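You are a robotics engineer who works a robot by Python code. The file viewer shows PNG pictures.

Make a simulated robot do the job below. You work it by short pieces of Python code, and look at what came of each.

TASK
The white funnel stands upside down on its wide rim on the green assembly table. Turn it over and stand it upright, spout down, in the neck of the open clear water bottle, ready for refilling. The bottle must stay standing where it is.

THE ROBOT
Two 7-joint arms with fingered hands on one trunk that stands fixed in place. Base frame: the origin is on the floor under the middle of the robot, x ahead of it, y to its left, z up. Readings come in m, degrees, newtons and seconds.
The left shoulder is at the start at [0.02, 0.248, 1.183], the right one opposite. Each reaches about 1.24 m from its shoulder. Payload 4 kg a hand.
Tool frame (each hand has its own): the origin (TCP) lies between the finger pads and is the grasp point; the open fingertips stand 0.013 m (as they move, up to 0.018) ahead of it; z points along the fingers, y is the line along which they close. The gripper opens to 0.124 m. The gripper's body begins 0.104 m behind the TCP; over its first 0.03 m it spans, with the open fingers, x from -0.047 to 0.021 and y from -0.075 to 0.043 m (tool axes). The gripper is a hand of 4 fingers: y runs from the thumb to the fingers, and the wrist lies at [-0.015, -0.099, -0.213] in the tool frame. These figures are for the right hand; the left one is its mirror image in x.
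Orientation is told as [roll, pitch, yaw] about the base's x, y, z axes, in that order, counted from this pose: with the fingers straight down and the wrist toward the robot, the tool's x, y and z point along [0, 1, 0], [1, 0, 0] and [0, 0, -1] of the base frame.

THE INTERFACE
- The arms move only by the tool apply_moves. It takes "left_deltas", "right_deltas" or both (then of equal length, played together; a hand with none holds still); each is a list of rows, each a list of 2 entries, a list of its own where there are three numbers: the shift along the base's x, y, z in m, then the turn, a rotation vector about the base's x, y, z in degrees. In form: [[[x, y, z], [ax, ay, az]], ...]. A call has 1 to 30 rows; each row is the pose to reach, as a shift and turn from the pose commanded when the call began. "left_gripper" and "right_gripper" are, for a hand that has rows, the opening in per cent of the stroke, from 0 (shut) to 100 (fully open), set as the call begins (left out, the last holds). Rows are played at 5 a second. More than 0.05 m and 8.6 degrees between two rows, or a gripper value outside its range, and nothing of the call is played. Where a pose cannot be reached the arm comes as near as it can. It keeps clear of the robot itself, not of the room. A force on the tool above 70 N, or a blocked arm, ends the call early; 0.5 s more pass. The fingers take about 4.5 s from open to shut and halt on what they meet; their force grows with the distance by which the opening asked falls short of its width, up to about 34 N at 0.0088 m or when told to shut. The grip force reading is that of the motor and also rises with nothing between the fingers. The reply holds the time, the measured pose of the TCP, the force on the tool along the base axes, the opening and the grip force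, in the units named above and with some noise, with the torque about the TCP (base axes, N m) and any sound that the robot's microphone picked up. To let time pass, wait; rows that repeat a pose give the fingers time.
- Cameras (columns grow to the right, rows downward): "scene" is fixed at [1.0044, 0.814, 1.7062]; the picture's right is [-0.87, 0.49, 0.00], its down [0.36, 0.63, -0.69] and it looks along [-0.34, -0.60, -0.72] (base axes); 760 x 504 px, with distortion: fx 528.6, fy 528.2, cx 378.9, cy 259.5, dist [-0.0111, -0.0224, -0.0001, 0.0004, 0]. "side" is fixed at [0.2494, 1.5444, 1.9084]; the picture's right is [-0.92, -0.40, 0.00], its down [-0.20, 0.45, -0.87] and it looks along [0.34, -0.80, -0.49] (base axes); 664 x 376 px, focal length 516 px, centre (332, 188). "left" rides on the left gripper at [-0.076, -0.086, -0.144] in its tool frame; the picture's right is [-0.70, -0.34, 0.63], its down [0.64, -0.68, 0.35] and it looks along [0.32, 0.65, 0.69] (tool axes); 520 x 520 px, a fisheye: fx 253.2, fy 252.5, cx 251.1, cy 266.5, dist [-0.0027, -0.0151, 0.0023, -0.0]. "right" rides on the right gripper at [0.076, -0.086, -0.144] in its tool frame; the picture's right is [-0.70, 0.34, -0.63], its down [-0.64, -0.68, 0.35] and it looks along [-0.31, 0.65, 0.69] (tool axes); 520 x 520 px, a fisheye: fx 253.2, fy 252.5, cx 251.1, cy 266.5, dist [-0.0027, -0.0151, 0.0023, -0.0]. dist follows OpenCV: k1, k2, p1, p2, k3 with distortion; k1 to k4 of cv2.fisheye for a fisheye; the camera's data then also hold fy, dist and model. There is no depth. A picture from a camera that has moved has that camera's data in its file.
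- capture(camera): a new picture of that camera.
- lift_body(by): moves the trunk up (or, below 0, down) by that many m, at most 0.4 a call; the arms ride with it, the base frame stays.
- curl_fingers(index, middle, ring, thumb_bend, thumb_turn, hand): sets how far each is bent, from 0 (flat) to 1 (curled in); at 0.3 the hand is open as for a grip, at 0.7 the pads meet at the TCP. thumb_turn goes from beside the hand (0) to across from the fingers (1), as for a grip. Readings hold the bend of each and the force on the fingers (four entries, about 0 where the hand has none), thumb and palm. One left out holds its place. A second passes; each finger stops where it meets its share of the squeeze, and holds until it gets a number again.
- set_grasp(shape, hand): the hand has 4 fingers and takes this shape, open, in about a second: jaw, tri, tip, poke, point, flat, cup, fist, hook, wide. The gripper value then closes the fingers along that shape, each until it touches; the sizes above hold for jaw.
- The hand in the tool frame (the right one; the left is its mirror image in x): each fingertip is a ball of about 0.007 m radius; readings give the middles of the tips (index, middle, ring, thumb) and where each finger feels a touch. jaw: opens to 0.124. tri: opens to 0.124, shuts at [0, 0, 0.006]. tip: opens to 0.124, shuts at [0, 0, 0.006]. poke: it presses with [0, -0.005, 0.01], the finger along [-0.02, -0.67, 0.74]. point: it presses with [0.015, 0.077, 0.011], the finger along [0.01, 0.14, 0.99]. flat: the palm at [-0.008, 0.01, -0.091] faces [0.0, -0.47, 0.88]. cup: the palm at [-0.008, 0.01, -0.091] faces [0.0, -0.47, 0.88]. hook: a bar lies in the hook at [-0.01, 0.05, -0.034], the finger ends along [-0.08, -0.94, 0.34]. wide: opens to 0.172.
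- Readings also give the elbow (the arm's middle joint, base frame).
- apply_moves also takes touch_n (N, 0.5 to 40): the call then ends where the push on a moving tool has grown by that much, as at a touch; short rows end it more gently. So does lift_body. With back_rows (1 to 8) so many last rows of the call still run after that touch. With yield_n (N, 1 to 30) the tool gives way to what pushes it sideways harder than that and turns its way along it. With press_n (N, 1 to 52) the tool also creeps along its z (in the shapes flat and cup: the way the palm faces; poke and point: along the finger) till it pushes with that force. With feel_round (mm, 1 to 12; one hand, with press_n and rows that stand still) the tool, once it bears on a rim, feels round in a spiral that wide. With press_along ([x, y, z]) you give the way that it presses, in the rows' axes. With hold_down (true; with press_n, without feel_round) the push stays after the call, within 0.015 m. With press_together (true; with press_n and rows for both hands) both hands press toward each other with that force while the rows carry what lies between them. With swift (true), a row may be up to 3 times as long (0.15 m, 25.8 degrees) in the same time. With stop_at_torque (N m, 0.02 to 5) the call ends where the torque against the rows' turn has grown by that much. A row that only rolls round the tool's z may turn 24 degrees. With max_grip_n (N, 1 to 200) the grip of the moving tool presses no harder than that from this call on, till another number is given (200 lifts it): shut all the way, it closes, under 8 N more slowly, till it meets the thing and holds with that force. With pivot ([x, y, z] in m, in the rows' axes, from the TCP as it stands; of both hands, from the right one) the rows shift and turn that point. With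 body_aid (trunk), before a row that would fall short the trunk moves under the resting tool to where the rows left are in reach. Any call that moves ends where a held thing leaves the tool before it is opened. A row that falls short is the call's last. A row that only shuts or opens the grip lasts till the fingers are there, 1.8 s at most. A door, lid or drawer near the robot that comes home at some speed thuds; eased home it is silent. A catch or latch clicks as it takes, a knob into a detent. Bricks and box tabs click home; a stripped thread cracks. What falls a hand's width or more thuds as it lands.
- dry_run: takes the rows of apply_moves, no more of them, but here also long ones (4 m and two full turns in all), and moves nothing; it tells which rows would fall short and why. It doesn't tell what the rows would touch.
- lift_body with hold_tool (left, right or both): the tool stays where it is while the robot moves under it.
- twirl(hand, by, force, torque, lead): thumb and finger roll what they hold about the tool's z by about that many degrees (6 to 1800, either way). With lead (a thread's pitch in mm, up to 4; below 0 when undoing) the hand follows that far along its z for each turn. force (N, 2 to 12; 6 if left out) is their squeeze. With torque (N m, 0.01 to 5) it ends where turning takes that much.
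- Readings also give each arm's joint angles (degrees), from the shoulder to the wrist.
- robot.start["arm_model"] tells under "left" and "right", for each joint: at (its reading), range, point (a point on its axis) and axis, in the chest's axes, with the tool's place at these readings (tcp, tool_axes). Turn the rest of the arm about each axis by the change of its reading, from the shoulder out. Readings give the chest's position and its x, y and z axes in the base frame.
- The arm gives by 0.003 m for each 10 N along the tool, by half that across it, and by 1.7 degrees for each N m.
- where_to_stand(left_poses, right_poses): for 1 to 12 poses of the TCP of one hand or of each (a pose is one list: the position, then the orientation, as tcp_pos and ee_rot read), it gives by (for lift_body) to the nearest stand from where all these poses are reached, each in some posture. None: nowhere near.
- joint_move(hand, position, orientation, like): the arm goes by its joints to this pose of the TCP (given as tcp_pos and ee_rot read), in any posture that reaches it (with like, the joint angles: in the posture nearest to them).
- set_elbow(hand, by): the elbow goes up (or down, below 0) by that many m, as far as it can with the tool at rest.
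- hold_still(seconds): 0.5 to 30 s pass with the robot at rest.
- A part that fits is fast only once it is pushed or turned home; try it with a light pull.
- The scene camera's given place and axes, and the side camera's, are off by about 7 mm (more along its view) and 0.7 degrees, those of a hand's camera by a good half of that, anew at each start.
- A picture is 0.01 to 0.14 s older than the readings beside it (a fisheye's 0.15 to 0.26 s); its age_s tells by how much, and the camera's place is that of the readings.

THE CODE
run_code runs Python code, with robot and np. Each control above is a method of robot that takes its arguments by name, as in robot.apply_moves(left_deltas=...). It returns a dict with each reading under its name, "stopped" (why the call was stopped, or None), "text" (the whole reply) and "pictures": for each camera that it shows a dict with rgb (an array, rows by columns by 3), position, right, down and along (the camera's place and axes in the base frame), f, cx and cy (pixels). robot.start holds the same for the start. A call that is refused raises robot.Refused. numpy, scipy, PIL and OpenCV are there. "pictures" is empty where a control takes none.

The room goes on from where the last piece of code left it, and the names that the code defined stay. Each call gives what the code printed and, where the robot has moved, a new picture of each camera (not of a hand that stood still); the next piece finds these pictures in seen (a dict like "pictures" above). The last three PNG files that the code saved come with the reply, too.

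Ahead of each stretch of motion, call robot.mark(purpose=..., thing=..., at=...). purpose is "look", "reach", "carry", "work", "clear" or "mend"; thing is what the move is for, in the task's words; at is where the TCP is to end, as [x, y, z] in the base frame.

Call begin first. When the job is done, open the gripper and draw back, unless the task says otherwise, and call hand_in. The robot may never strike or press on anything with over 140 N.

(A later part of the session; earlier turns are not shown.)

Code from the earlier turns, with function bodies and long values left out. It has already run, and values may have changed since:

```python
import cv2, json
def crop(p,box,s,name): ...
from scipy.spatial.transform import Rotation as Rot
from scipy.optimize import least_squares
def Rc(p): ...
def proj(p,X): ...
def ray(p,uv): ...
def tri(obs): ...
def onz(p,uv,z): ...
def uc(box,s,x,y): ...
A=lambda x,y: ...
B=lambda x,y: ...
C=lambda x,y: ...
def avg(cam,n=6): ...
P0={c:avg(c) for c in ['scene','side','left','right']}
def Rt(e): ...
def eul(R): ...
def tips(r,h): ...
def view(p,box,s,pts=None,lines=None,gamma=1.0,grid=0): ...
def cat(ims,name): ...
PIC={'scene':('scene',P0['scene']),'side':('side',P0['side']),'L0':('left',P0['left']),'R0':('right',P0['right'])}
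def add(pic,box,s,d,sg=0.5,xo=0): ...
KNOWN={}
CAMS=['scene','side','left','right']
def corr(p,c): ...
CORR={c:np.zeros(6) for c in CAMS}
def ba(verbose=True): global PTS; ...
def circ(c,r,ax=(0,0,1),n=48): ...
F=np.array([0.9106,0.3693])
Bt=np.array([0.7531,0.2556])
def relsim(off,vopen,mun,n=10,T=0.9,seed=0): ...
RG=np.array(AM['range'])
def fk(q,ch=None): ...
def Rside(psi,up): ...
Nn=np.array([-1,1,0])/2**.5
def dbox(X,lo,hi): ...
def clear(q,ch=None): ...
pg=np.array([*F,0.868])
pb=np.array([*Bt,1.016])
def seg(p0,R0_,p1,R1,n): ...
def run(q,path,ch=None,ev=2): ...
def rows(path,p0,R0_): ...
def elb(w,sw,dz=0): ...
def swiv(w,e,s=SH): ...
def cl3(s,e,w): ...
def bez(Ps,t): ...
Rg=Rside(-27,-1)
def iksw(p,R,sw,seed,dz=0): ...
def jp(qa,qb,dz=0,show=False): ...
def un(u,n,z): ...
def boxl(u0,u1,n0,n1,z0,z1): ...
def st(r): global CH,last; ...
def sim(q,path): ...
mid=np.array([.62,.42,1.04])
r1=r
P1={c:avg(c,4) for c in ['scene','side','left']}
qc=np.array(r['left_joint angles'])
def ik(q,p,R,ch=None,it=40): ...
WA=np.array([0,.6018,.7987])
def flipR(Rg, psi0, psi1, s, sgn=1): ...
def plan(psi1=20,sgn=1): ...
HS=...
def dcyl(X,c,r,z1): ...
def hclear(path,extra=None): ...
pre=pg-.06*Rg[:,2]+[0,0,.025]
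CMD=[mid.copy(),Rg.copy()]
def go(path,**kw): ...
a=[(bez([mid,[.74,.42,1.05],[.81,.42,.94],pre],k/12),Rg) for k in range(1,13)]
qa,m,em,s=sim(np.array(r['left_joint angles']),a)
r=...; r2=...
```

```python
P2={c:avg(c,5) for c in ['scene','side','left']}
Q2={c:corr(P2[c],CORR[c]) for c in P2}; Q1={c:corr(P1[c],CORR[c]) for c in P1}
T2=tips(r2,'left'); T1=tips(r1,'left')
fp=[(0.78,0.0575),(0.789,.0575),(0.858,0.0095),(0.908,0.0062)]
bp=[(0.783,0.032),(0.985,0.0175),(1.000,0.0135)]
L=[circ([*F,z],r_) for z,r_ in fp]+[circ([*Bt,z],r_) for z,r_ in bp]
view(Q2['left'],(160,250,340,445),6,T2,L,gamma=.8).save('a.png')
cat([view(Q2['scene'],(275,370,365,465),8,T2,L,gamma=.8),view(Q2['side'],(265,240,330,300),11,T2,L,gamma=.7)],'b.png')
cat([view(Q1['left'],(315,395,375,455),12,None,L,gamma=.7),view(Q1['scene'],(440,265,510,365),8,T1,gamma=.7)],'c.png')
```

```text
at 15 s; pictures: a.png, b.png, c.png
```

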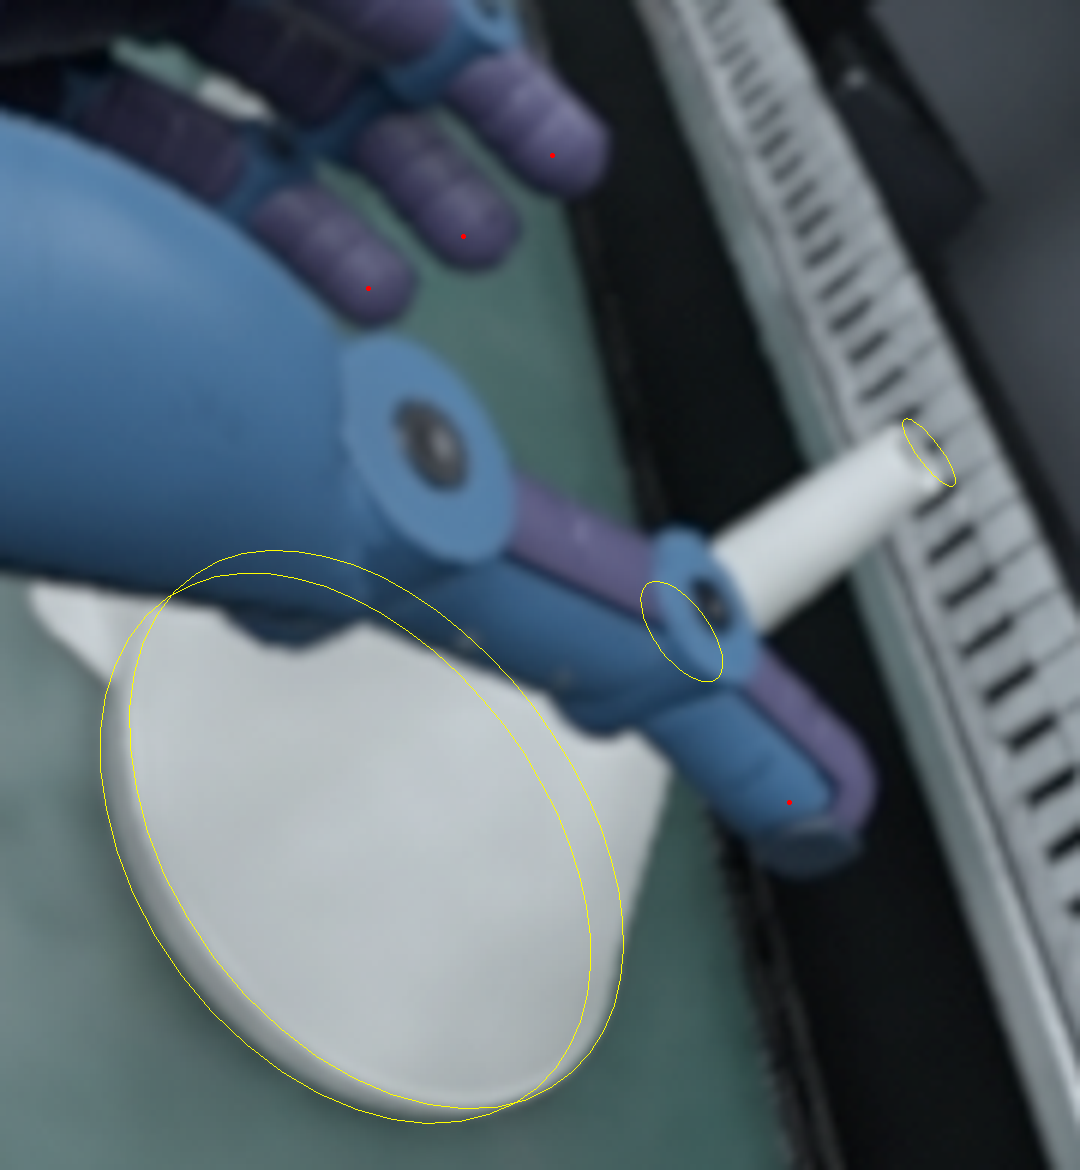

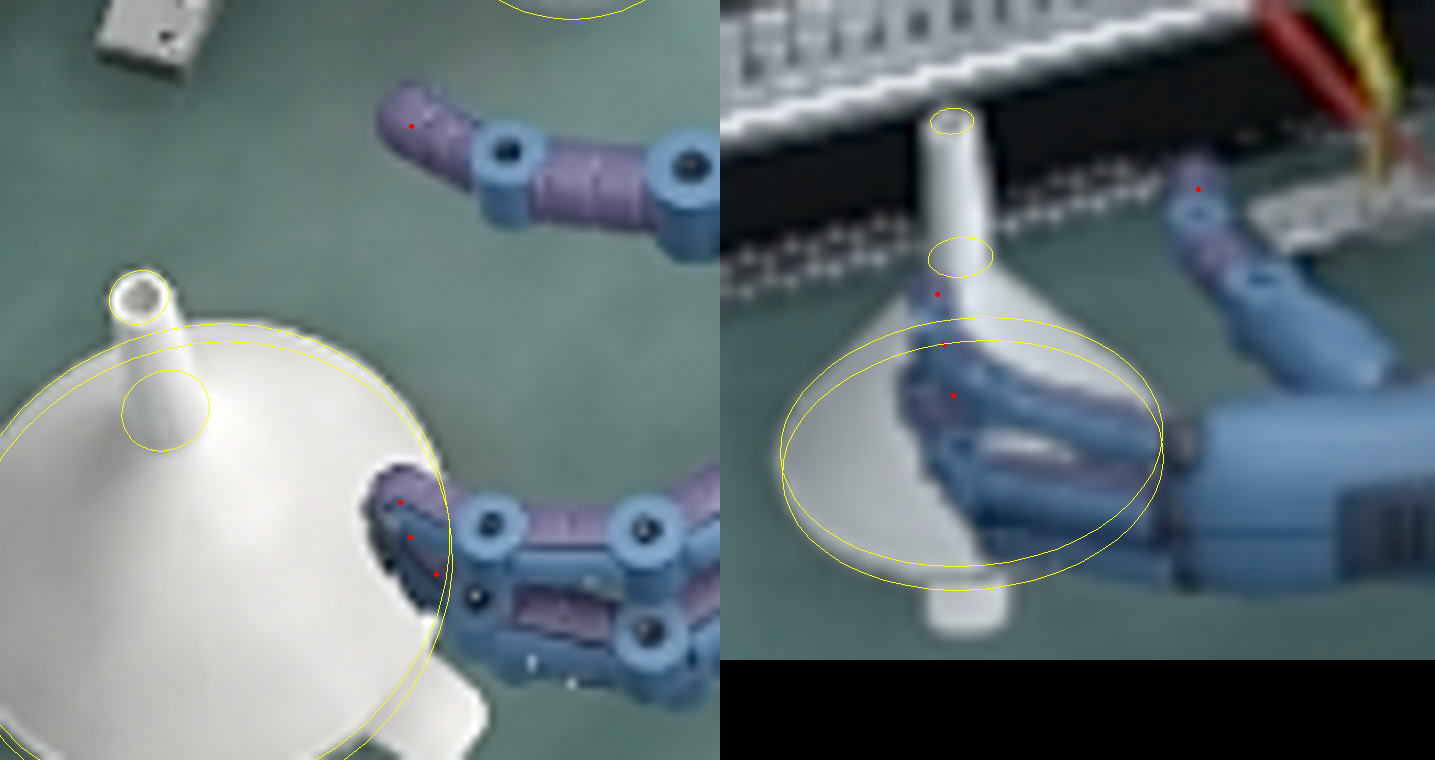

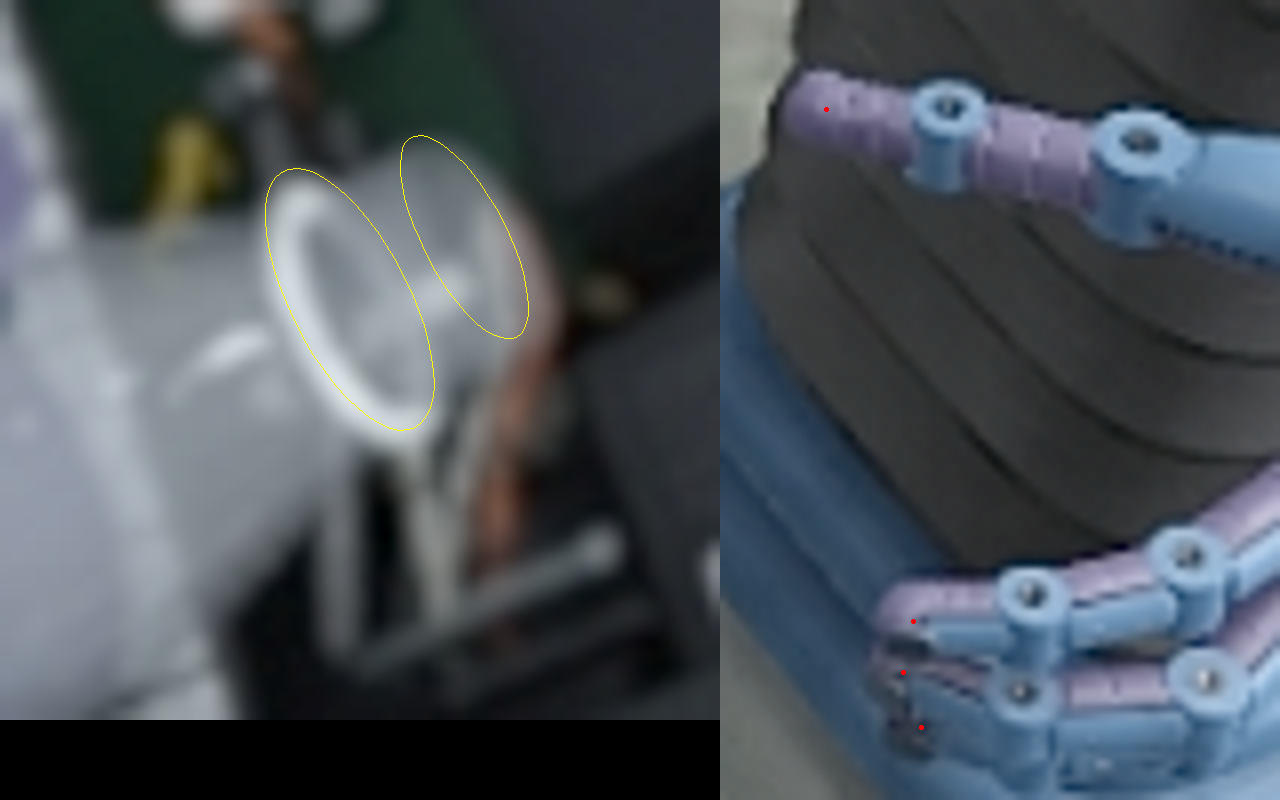

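```python
PIC['L1']=('left',P1['left']); PIC['L2']=('left',P2['left'])
for i,n in enumerate('imrt'): KNOWN['L1'+n]=T1[i]; KNOWN['L2'+n]=T2[i]
add('L2',(160,250),6,{'tip':(925,455),'L2i':(560,150),'L2m':(472,223),'L2r':(371,281),'L2t':(803,796)},.7)
add('L1',(315,395),12,{'collar':(350,310)},.6)
add('scene',(275,370),8,{'L2t':(413,119),'L2i':(404,502)},.6)
add('scene',(440,265),8,{'L1t':(819,106),'L1i':(913,617)},.7,720)
ba(False); print(PTS['tip'],PTS['collar'])
F=PTS['tip'][:2]; Bt=PTS['collar'][:2]
pg=np.array([*F,0.8695])-.004*Rg[:,2]+[.0003,.0006,0]; print(pg)
robot.mark(purpose='reach',thing='white funnel',at=pg.tolist())
r=go([(bez([pre,pg-.03*Rg[:,2]+[0,0,.002],pg],t),Rg) for t in (.2,.45,.7,.9,1)]); r3=r
P3={c:avg(c,3) for c in ['scene','left']}; Q3={c:corr(P3[c],CORR[c]) for c in P3}
L=[circ([*F,z],r_) for z,r_ in fp[2:]]
cat([view(Q3['left'],(190,240,340,410),5,tips(r,'left'),L,gamma=.8),view(Q3['scene'],(255,380,355,485),7,tips(r,'left'),L,gamma=.8)],'a.png')
print('junction in tool',(np.array([*F,.858])-r['left_tcp_pos'])@Rt(r['left_ee_rot']))
```

```text
scene [  0.0542  -2.9142 -11.4056] [-0.3311 -0.5795 -0.3262]
side [-0.3876 -3.3508  2.7757] [ 0.4425 -0.302  -0.5037]
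left [ 0.7096 -0.0711  2.1032] [-0.0671 -0.1895 -0.3589]
right [ 1.9392 -0.8743  0.7608] [ 0.1312 -0.1776  0.0922]
rms 0.45547167018618373
  out L2 L2m [-0.7957  1.3363]
[0.9111 0.3692 0.9062] [0.7531 0.255  0.9833]
[0.9078 0.3716 0.8695]
stopped None
  t 16.2
  left_tcp_pos [0.9057, 0.3698, 0.87]
  left_ee_rot [-90.0, 0.0, 62.6]
  left_contact_force [-0.4, -0.2, 0.6]
  left_wrist_torque [-0.01, -0.01, 0.02]
  left_gripper_width 0.0775
  left_grasp_force 0.1
  left_shape jaw
  left_bend [0.45, 0.45, 0.45, 0.44, 0.99]
  left_finger forces [0.0, 0.1, 0.0, 0.0, 0.0, 0.0]
  left_fingertips [[-0.0084, 0.0458, 0.005], [0.0091, 0.0451, 0.0041], [0.0244, 0.046, -0.0003], [0.0003, -0.0464, 0.0052]]
  left_joint angles [73.3, 44.9, -118.6, 81.1, 144.6, 62.8, 48.3]
  left_elbow [0.3806, 0.5927, 1.1825]
  left joints allow a turn about the tool's z of [360.0, -30.0]
  chest position [-0.0234, 0.0013, 1.3091]
  swivel 117 clear [0.128 0.279 0.088] fk err [-0.0027 -0.001   0.0065]
junction in tool [0.012  0.002  0.0051]
at 16 s; pictures: scene, left, side, a.png
```

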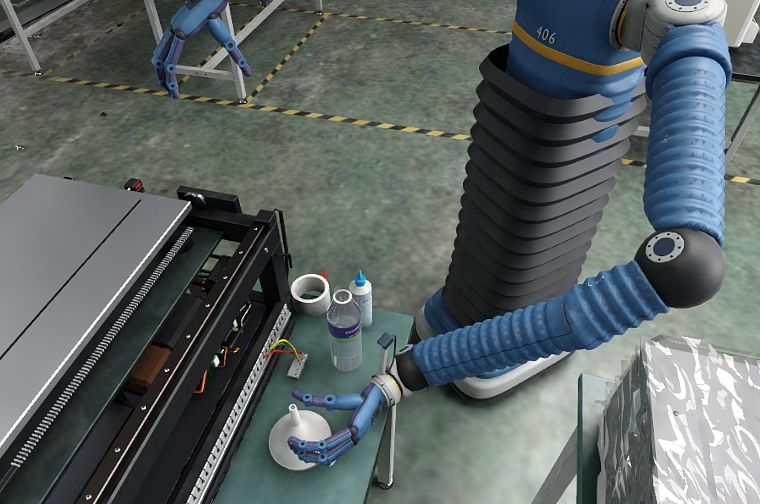

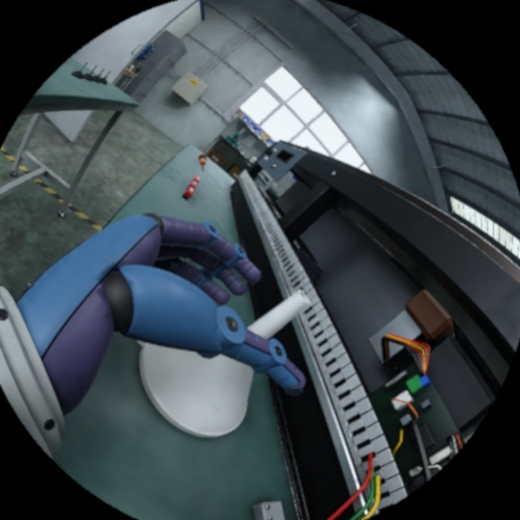

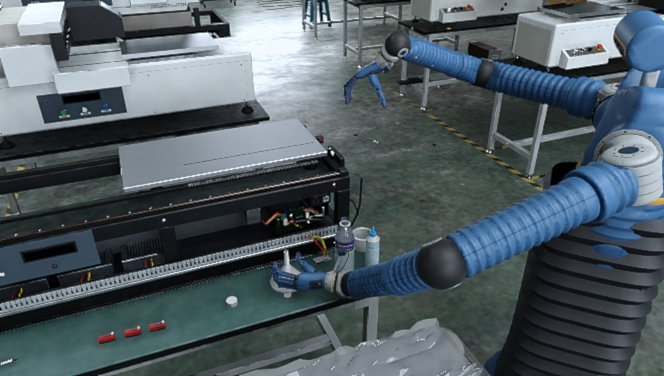

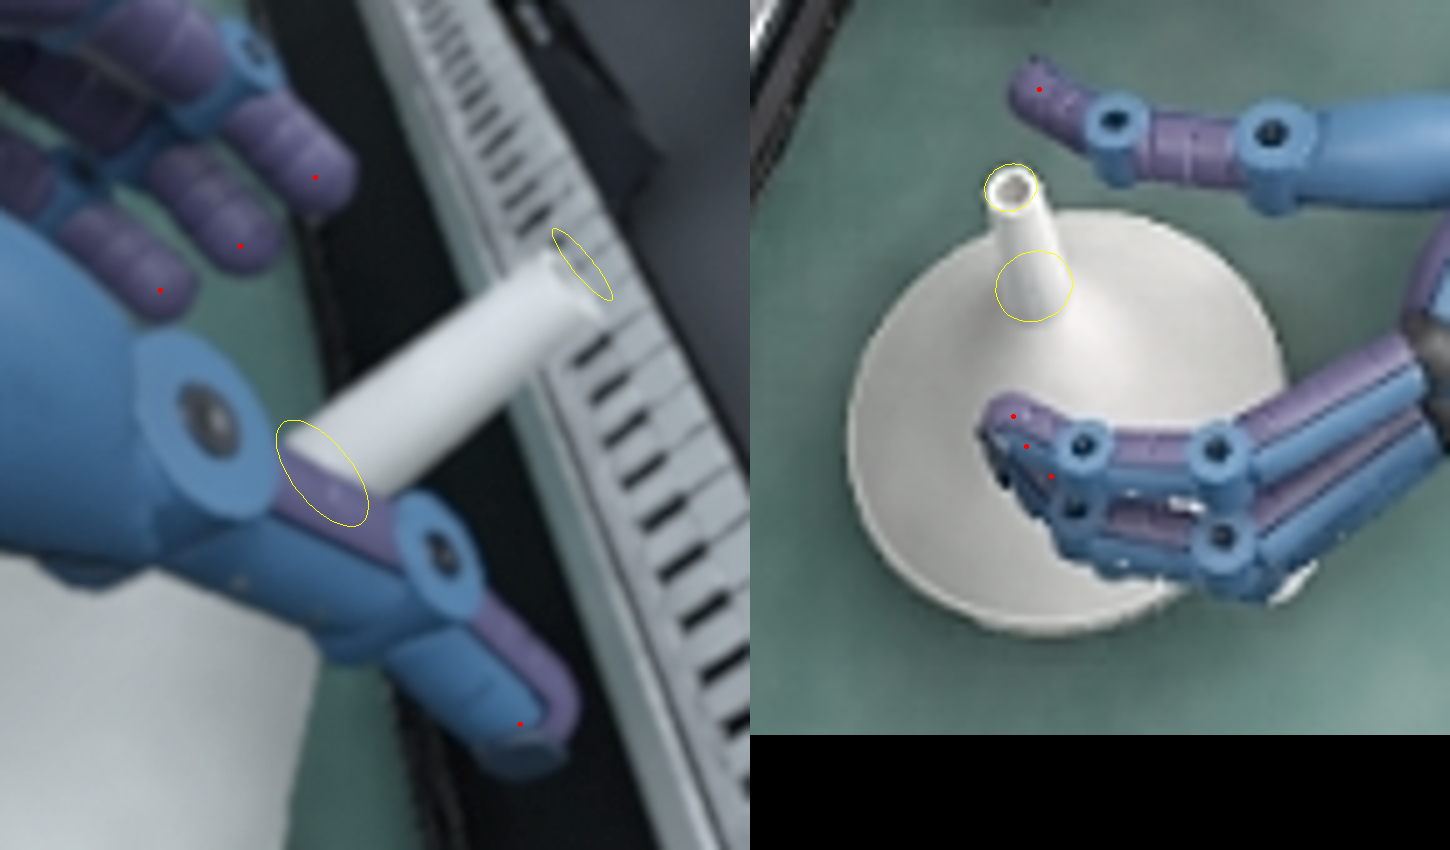

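```python
r=robot.curl_fingers(index=.7,middle=.7,thumb_bend=.7,hand='left'); st(r); r4=r
def look(r,box=(255,380,355,485),L=None,name='a.png',n=3):
    Pn={c:avg(c,n) for c in ['scene','left']}; Qn={c:corr(Pn[c],CORR[c]) for c in Pn}
    cat([view(Qn['left'],(190,240,340,410),5,tips(r,'left'),L,gamma=.8),view(Qn['scene'],box,7,tips(r,'left'),L,gamma=.8)],name); return Pn,Qn
P4,Q4=look(r,L=L)
```

```text
stopped None
  t 17.5
  left_tcp_pos [0.9061, 0.3698, 0.8698]
  left_ee_rot [-90.0, 0.0, 62.7]
  left_contact_force [-0.3, 1.0, 0.1]
  left_mean force [-0.18, 0.17, 0.01]
  left_wrist_torque [-0.01, 0.01, -0.03]
  left_gripper_width 0.0267
  left_grasp_force 0.1
  left_shape fingers
  left_bend [0.54, 0.54, 0.45, 0.67, 0.99]
  left_finger forces [0.0, 0.0, 0.1, 0.0, 0.1, 0.0]
  left_fingertips [[-0.0133, 0.0296, 0.0086], [0.0079, 0.0294, 0.0094], [0.0244, 0.046, -0.0003], [-0.0052, -0.0118, 0.0068]]
  left_joint angles [73.3, 44.9, -118.6, 81.1, 144.7, 62.7, 48.2]
  left_elbow [0.3799, 0.5933, 1.182]
  chest position [-0.0235, 0.0015, 1.309]
  swivel 117 clear [0.128 0.279 0.088] fk err [-0.0031 -0.0011  0.006 ]
at 18 s; pictures: scene, left, side, a.png
```

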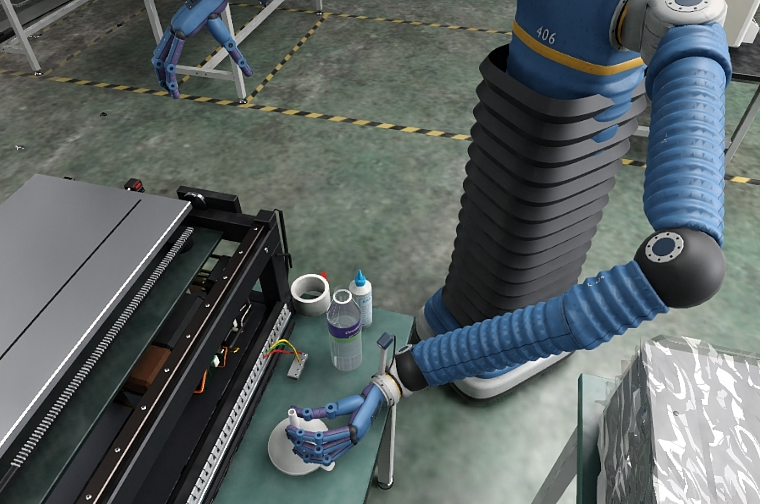

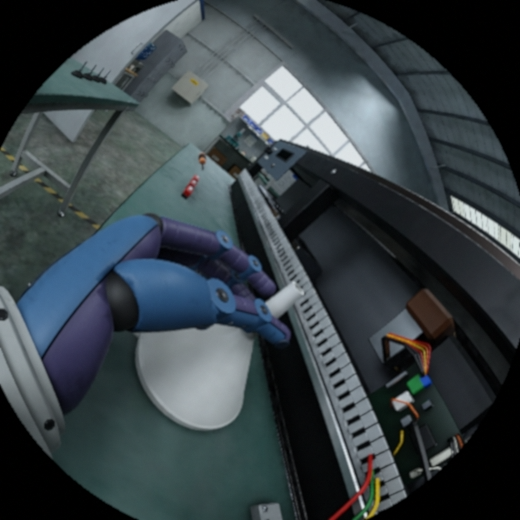

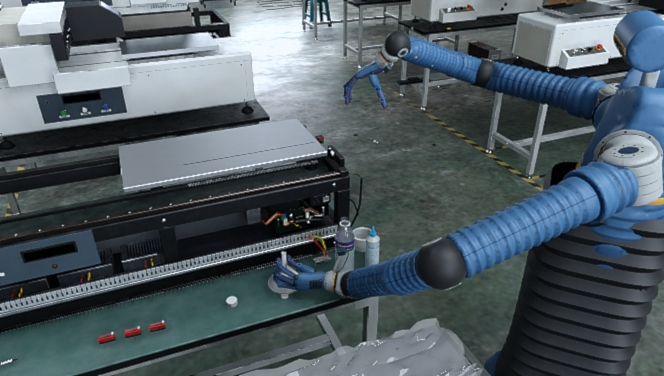

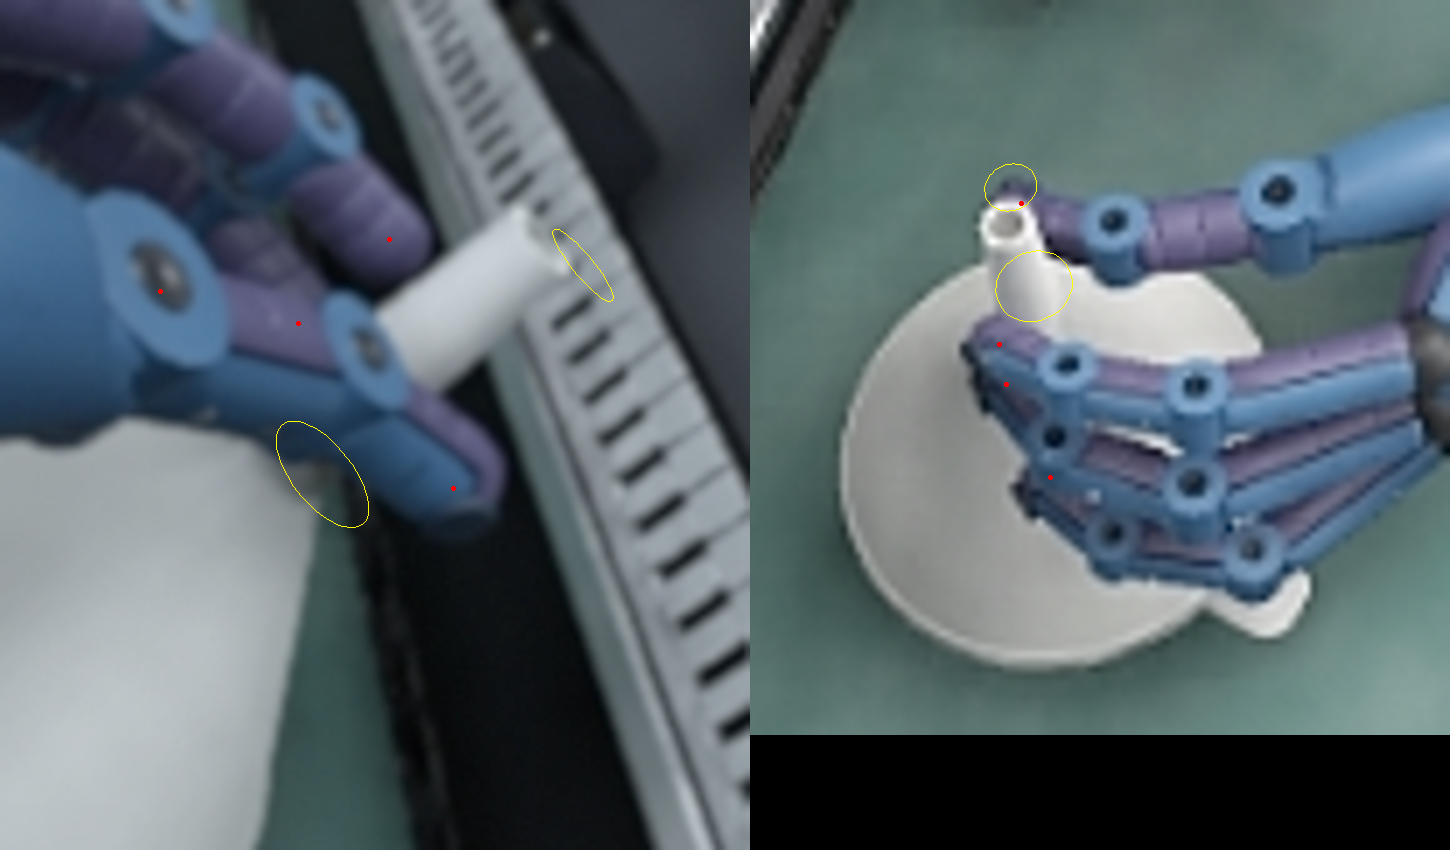

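```python
print(r4['text'])
c=robot.capture(camera='left'); print(c['text'])
```

```text
t: 17.5
left_tcp_pos: [0.9061, 0.3698, 0.8698]
left_ee_rot: [-90.0, 0.0, 62.7]
left_contact_force: [-0.3, 1.0, 0.1]
left_mean force: [-0.18, 0.17, 0.01]
left_wrist_torque: [-0.01, 0.01, -0.03]
left_gripper_width: 0.0267
left_grasp_force: 0.1
left_shape: fingers
left_bend: [0.54, 0.54, 0.45, 0.67, 0.99]
left_finger forces: [0.0, 0.0, 0.1, 0.0, 0.1, 0.0]
left_fingertips: [[-0.0133, 0.0296, 0.0086], [0.0079, 0.0294, 0.0094], [0.0244, 0.046, -0.0003], [-0.0052, -0.0118, 0.0068]]
left_joint angles: [73.3, 44.9, -118.6, 81.1, 144.7, 62.7, 48.2]
left_elbow: [0.3799, 0.5933, 1.182]
right_tcp_pos: [0.8171, -0.1046, 1.2547]
right_ee_rot: [-0.2, 0.1, 0.1]
right_contact_force: [0.1, 0.1, -0.9]
right_mean force: [-0.12, -0.08, -0.04]
right_wrist_torque: [-0.03, -0.01, -0.02]
right_gripper_width: 0.1236
right_grasp_force: 0.0
right_shape: jaw
right_bend: [0.3, 0.3, 0.3, 0.3, 0.98]
right_finger forces: [0.0, 0.0, 0.1, 0.0, 0.1, 0.0]
right_fingertips: [[0.0077, 0.0691, 0.0049], [-0.009, 0.0691, 0.0055], [-0.026, 0.07, -0.0003], [0.0005, -0.0693, 0.0012]]
right_joint angles: [85.8, 32.0, -65.5, 94.9, -124.1, 92.3, -125.5]
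right_elbow: [0.4721, -0.4923, 1.2954]
trunk travel left (down, up): [-0.466, 0.012]
chest position: [-0.0235, 0.0015, 1.309]
chest axes: [[1.0, 0.0, -0.0062], [0.0, 1.0, -0.0013], [0.0062, 0.0013, 1.0]]
taken
at 18 s; pictures: none, as the robot has not moved
```

```python
X,e=tri([(Q4['left'],uc((190,240),5,543,238)),(Q4['scene'],uc((255,380),7,1008-750,225))]); print(X,e,(X-r4['left_tcp_pos'])@Rt(r4['left_ee_rot']))
X3,e=tri([(Q3['left'],uc((190,240),5,577,281)),(Q3['scene'],uc((255,380),7,1014-750,187))]); print(X3,e,(X3-r3['left_tcp_pos'])@Rt(r3['left_ee_rot']))
P5,Q5=look(r4,L=[circ(X,.0062),circ(X-[0,0,.05],.0095),circ(X-[0,0,.118],.0575)])
```

```text
[0.9153 0.3761 0.9049] [array([-0.2, -0.1]), array([-0. , -0.1])] [-0.0351  0.0098  0.0053]
[0.9101 0.3681 0.9061] [array([-0.4, -0.1]), array([-0. , -0.2])] [-0.0361  0.0005  0.0047]
at 18 s; pictures: a.png
```

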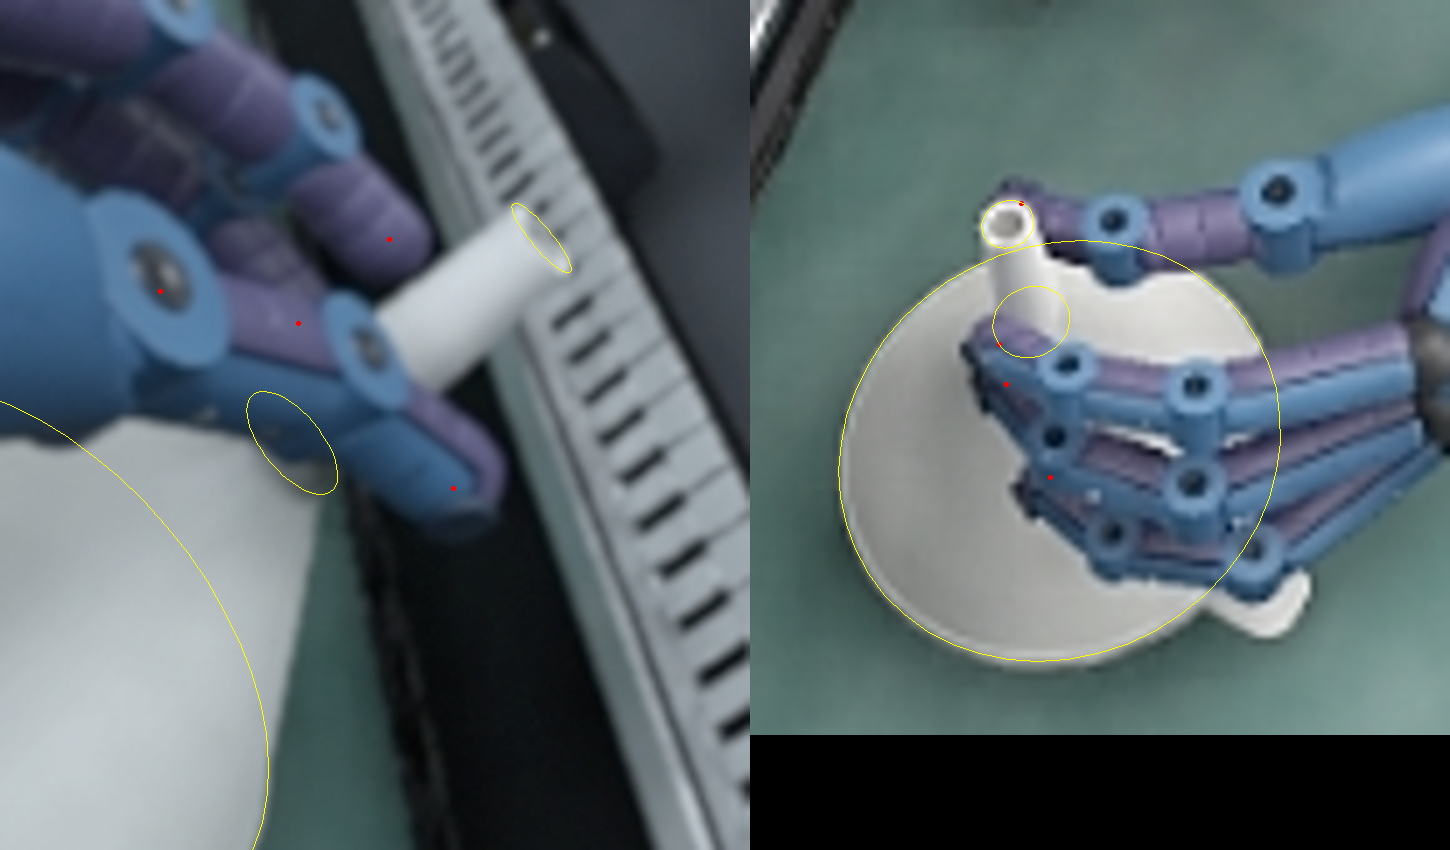

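```python
pg2=CMD[0]+Rg@np.array([.0032,.003,-.002])
r=go([(pg2,Rg)])
r=robot.curl_fingers(index=.66,middle=.66,thumb_bend=.7,hand='left'); st(r); r5=r
P5,Q5=look(r,L=[circ(X,.0062),circ(X-[0,0,.118],.0575)])
```

```text
stopped None
  t 18.5
  left_tcp_pos [0.9081, 0.3726, 0.8675]
  left_ee_rot [-90.1, -0.1, 62.7]
  left_contact_force [1.3, -1.0, 3.9]
  left_wrist_torque [0.04, -0.04, -0.05]
  left_gripper_width 0.0138
  left_grasp_force 7.5
  left_shape fingers
  left_bend [0.61, 0.61, 0.45, 0.69, 0.99]
  left_finger forces [3.1, 4.1, 0.0, 0.1, 7.8, 0.0]
  left_fingertips [[-0.0104, 0.0184, 0.008], [0.0074, 0.0177, 0.0085], [0.0244, 0.046, -0.0003], [-0.0064, -0.0109, 0.0073]]
  left_touch [[-0.0101, 0.0125, 0.0064], [0.0074, 0.0132, 0.0062], None, [-0.0061, -0.003, 0.0012]]
  left_joint angles [73.0, 44.9, -118.5, 80.6, 144.2, 62.7, 48.6]
  left_elbow [0.379, 0.5901, 1.1803]
  left joints allow a turn about the tool's z of [360.0, -30.0]
  chest position [-0.0239, 0.0013, 1.309]
  swivel 117 clear [0.125 0.276 0.087] fk err [-0.005  -0.0006  0.0067]
stopped None
  t 19.4
  left_tcp_pos [0.9075, 0.3722, 0.8679]
  left_ee_rot [-90.1, -0.2, 62.8]
  left_contact_force [0.3, -1.0, 4.8]
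  left_mean force [0.39, -0.52, 4.28]
  left_wrist_torque [0.09, -0.11, -0.04]
  left_gripper_width 0.0139
  left_grasp_force 7.8
  left_shape fingers
  left_bend [0.6, 0.6, 0.45, 0.7, 0.99]
  left_finger forces [2.6, 4.8, 0.0, 0.0, 7.9, 0.0]
  left_fingertips [[-0.0068, 0.0201, 0.0069], [0.0097, 0.0198, 0.0077], [0.0244, 0.046, -0.0003], [-0.0059, -0.0086, 0.0071]]
  left_touch [[-0.0067, 0.0148, 0.0048], [0.01, 0.0156, 0.0058], None, [-0.0058, -0.002, 0.0026]]
  left_joint angles [73.0, 44.9, -118.5, 80.6, 144.1, 62.7, 48.6]
  left_elbow [0.379, 0.5901, 1.1803]
  chest position [-0.0231, 0.0012, 1.3092]
  swivel 117 clear [0.126 0.277 0.087] fk err [-0.0035 -0.0006  0.0069]
at 19 s; pictures: scene, left, side, a.png
```

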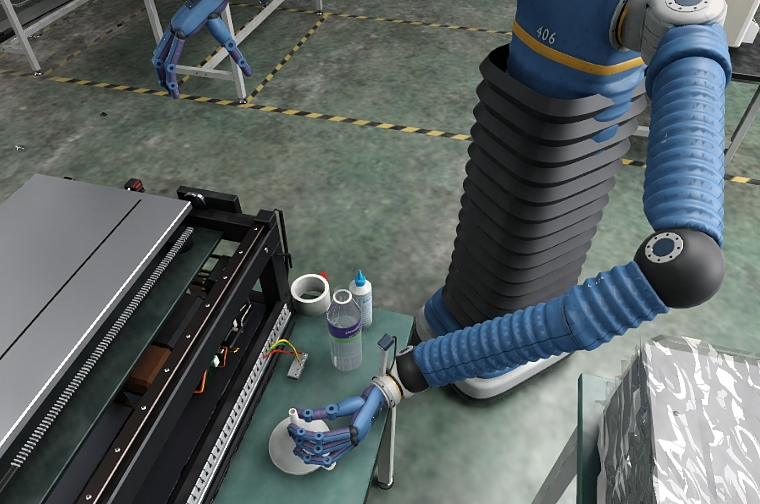

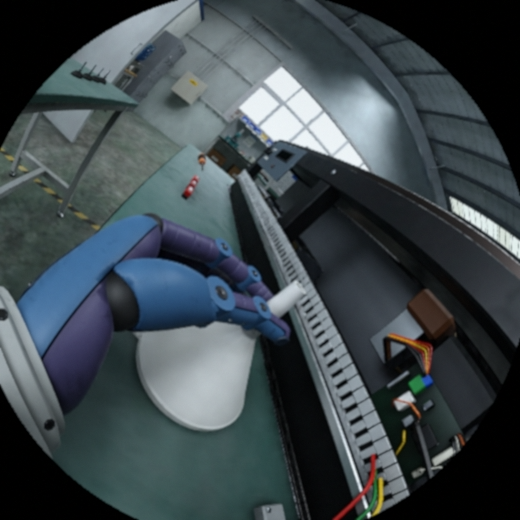

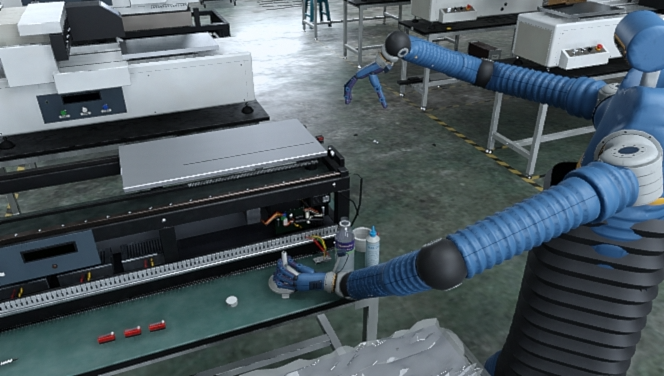

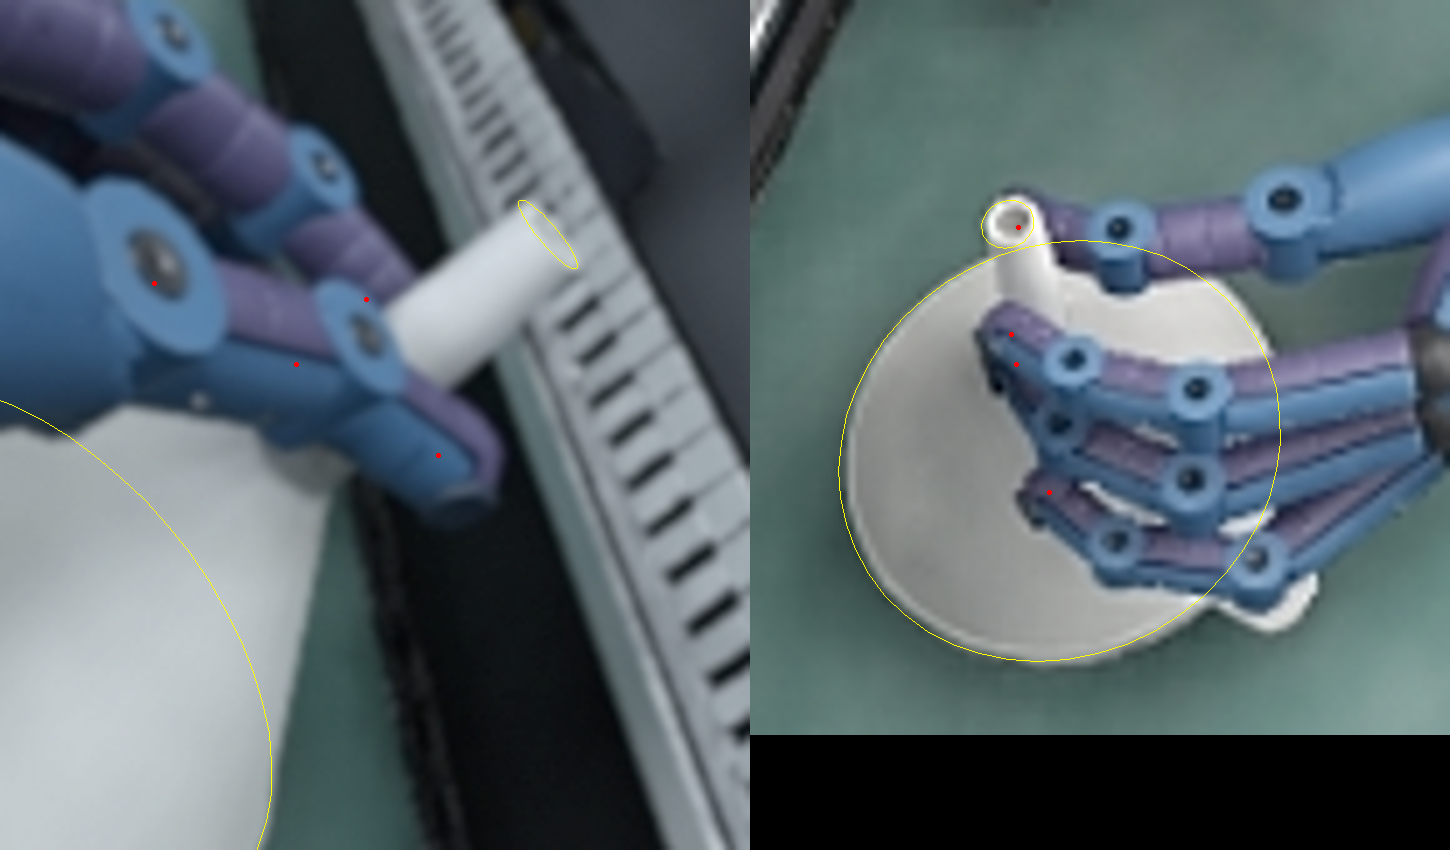

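```python
robot.mark(purpose='carry',thing='white funnel',at=[float(Bt[0]),float(Bt[1]),1.016])
p_=CMD[0].copy()
r=go([(p_+d,Rg) for d in np.array([[0,0,.004],[0,0,.012],[-.002,.001,.024],[-.005,.003,.036],[-.007,.004,.042]])]); r6=r
P6,Q6=look(r,box=(250,370,350,475))
```

```text
stopped None
  t 20.8
  left_tcp_pos [0.8993, 0.3795, 0.9097]
  left_ee_rot [-89.8, 0.0, 62.7]
  left_contact_force [0.2, -0.4, -1.0]
  left_wrist_torque [0.01, 0.0, 0.02]
  left_gripper_width 0.0139
  left_grasp_force 7.3
  left_shape fingers
  left_bend [0.6, 0.61, 0.45, 0.7, 0.99]
  left_finger forces [3.7, 3.5, 0.0, 0.0, 7.2, 0.1]
  left_fingertips [[-0.0071, 0.0216, 0.0082], [0.0101, 0.0187, 0.0071], [0.0244, 0.046, -0.0003], [-0.0059, -0.0086, 0.0063]]
  left_touch [[-0.0072, 0.0161, 0.0052], [0.0107, 0.0141, 0.0048], None, [-0.0053, -0.0012, 0.002]]
  left_joint angles [76.3, 48.2, -118.4, 86.1, 146.0, 62.3, 45.2]
  left_elbow [0.3664, 0.6159, 1.2058]
  left joints allow a turn about the tool's z of [360.0, -30.0]
  chest position [-0.023, 0.0015, 1.3086]
  swivel 115 clear [0.135 0.295 0.129] fk err [-0.0032 -0.0034  0.006 ]
at 21 s; pictures: scene, left, side, a.png
```

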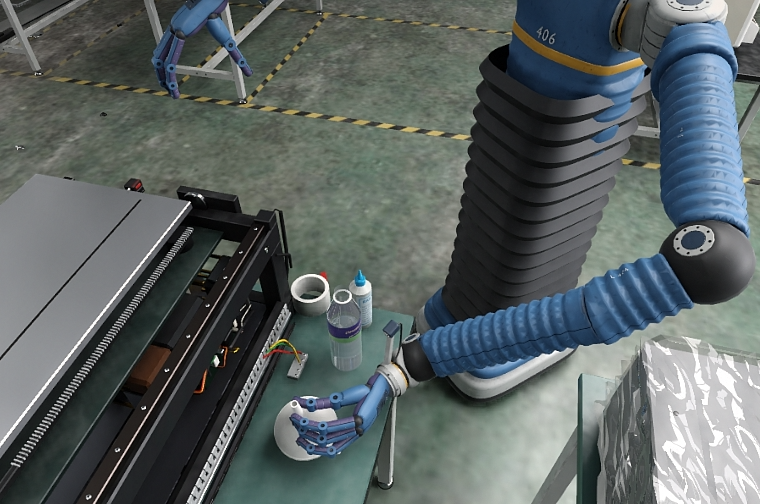

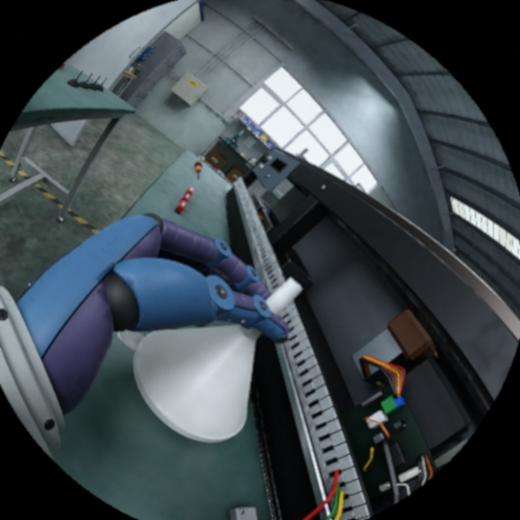

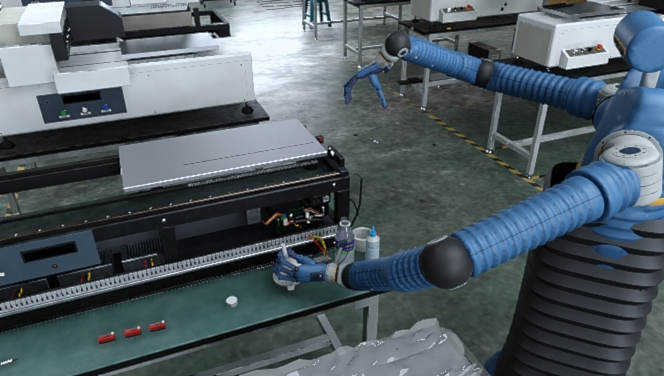

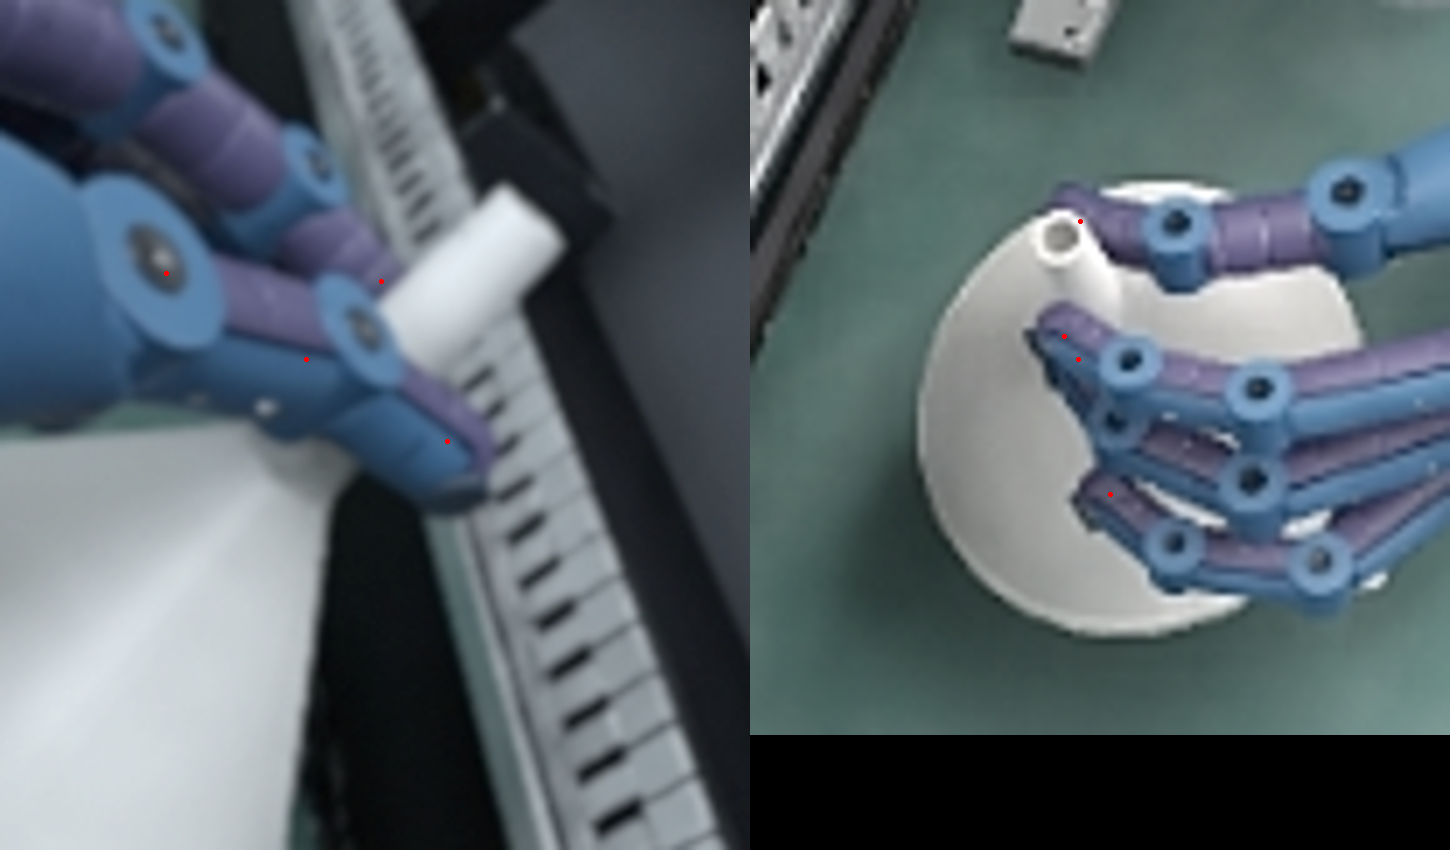

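```python
from scipy.ndimage import map_coordinates
PROF=np.array([.0062,.0095,.0575,.05,.119,.127])  # r tip, r junction, r rim, h junction, h band, h rim
def fsdf(X,tip,ax,pr):
    d=X-tip; h=d@ax; r=np.linalg.norm(d-h[...,None]*ax,axis=-1)
    a1=np.arctan2(pr[1]-pr[0],pr[3]); a2=np.arctan2(pr[2]-pr[1],pr[4]-pr[3])
    s=np.minimum((r-pr[1])*np.cos(a1)-(h-pr[3])*np.sin(a1),(r-pr[1])*np.cos(a2)-(h-pr[3])*np.sin(a2))
    return np.maximum(np.maximum(s,r-pr[2]),np.maximum(-h,h-pr[5]))
def sil(p,tip,ax,pr,s=4):
    H,W=p['rgb'].shape[:2]; m=np.zeros((H*s,W*s),np.uint8)
    cs=[proj(p,circ(tip+ax*h,r,ax)) for h,r in [(0,pr[0]),(pr[3],pr[1]),(pr[4],pr[2]),(pr[5],pr[2])]]
    for a,b in zip(cs,cs[1:]): cv2.fillConvexPoly(m,cv2.convexHull(np.round(np.r_[a,b]*s).astype(np.int32)),1)
    c=max(cv2.findContours(m,cv2.RETR_EXTERNAL,cv2.CHAIN_APPROX_NONE)[0],key=len)[:,0]/s
    t=np.roll(c,-6,0)-np.roll(c,6,0); n=np.c_[-t[:,1],t[:,0]]; n/=np.linalg.norm(n,axis=1)[:,None]
    if ((c-c.mean(0))*n).sum()<0: n=-n
    return c[::6],n[::6]
def edges(p,tip,ax,pr,w):
    c,n=sil(p,tip,ax,pr); im=p['rgb'].astype(float); o=[]; t=np.arange(-w-3,w+3.01,.25)
    for ci,ni in zip(c,n):
        xy=ci+t[:,None]*ni; v=np.stack([map_coordinates(im[...,k],[xy[:,1],xy[:,0]],order=1) for k in range(3)],1); g=v.min(1)
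        d=g[:-8]-g[8:]; k=np.argmax(d[8:-8])+8
        if k in(8,len(d)-9) or d[k]<28: continue
        ins=v[k+4-10]
        if ins.min()<105 or np.ptp(ins)>24: continue
        ww=np.maximum(d[k-6:k+7]-.5*d[k],0); o.append(ci+ni*(ww*t[k-2:k+11]).sum()/ww.sum())
    return np.array(o)
def rres(p,V,tip,ax,pr):
    d0=np.linalg.norm(tip+ax*.07-p['position']); t=np.linspace(max(d0-.1,.03),d0+.1,700)
    s=fsdf(p['position']+V[:,None]*t[None,:,None],tip,ax,pr); return s.min(1)/t[s.argmin(1)]*p['f']
def fitf(ps,tip,ax,free=False,ws=(6,3,2),prior=.01):
    pr=PROF.copy(); tip=np.array(tip,float); ax=np.array(ax,float); ax/=np.linalg.norm(ax); t0=tip.copy()
    for w in ws:
        E=[edges(p,tip,ax,pr,w) for p in ps]; Vs=[np.array([ray(p,e) for e in Ei]) for p,Ei in zip(ps,E)]
        def un_(x):
            a=ax+x[3:6]*10; return tip+x[:3],a/np.linalg.norm(a),(pr+x[6:] if free else pr)
        def f(x): return np.concatenate([rres(p,V,*un_(x)) for p,V in zip(ps,Vs) if len(V)]+[x[3:]/.005,(tip+x[:3]-t0)/prior])
        s=least_squares(f,np.zeros(12 if free else 6),loss='cauchy',f_scale=max(.4,w/5),x_scale=.001); tip,ax,pr=un_(s.x)
    print('n',[len(e) for e in E],'med',np.median(np.abs(s.fun)).round(2)); return tip,ax,pr
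def fl(tip,ax,pr=None):
    pr=PROF if pr is None else pr
    return [circ(tip+ax*h,r,ax) for h,r in [(0,pr[0]),(pr[3],pr[1]),(pr[4],pr[2]),(pr[5],pr[2])]]
Q={c:corr(P0[c],CORR[c]) for c in CAMS}; Q2={c:corr(P2[c],CORR[c]) for c in P2}
t_,a_,pr=fitf([Q['scene'],Q['side'],Q['left'],Q['right'],Q2['left'],Q3['left']],PTS['tip'],[0,0,-1],True,(2,2)); print(t_,a_,pr)
PROF=pr
R6=Rt(r6['left_ee_rot']); p6=np.array(r6['left_tcp_pos'])
t6,e=tri([(Q6['left'],uc((190,240),5,533,214)),(Q6['scene'],uc((250,370),7,1060-750,237))]); print((t6-p6)@R6,e)
t6,a6,_=fitf([Q6['left'],Q6['scene']],t6,R6@[1,-.17,-.05]); TH=(t6-p6)@R6; AH=a6@R6; print(TH,AH)
cat([view(Q6['left'],(110,260,320,450),4,None,fl(t6,a6)),view(Q6['scene'],(250,370,350,475),7,None,fl(t6,a6))],'a.png')
```

```text
n [120, 74, 79, 80, 132, 89] med 0.24
[0.91   0.3694 0.9052] [ 0.005   0.0027 -1.    ] [0.0068 0.0099 0.057  0.0566 0.1149 0.1239]
[-0.0342  0.0114  0.0064] [array([0.6, 0.3]), array([0.2, 0.2])]
n [227, 61] med 0.41
[-0.0338  0.0101  0.0052] [ 0.9878 -0.1453 -0.0559]
at 21 s; pictures: a.png
```

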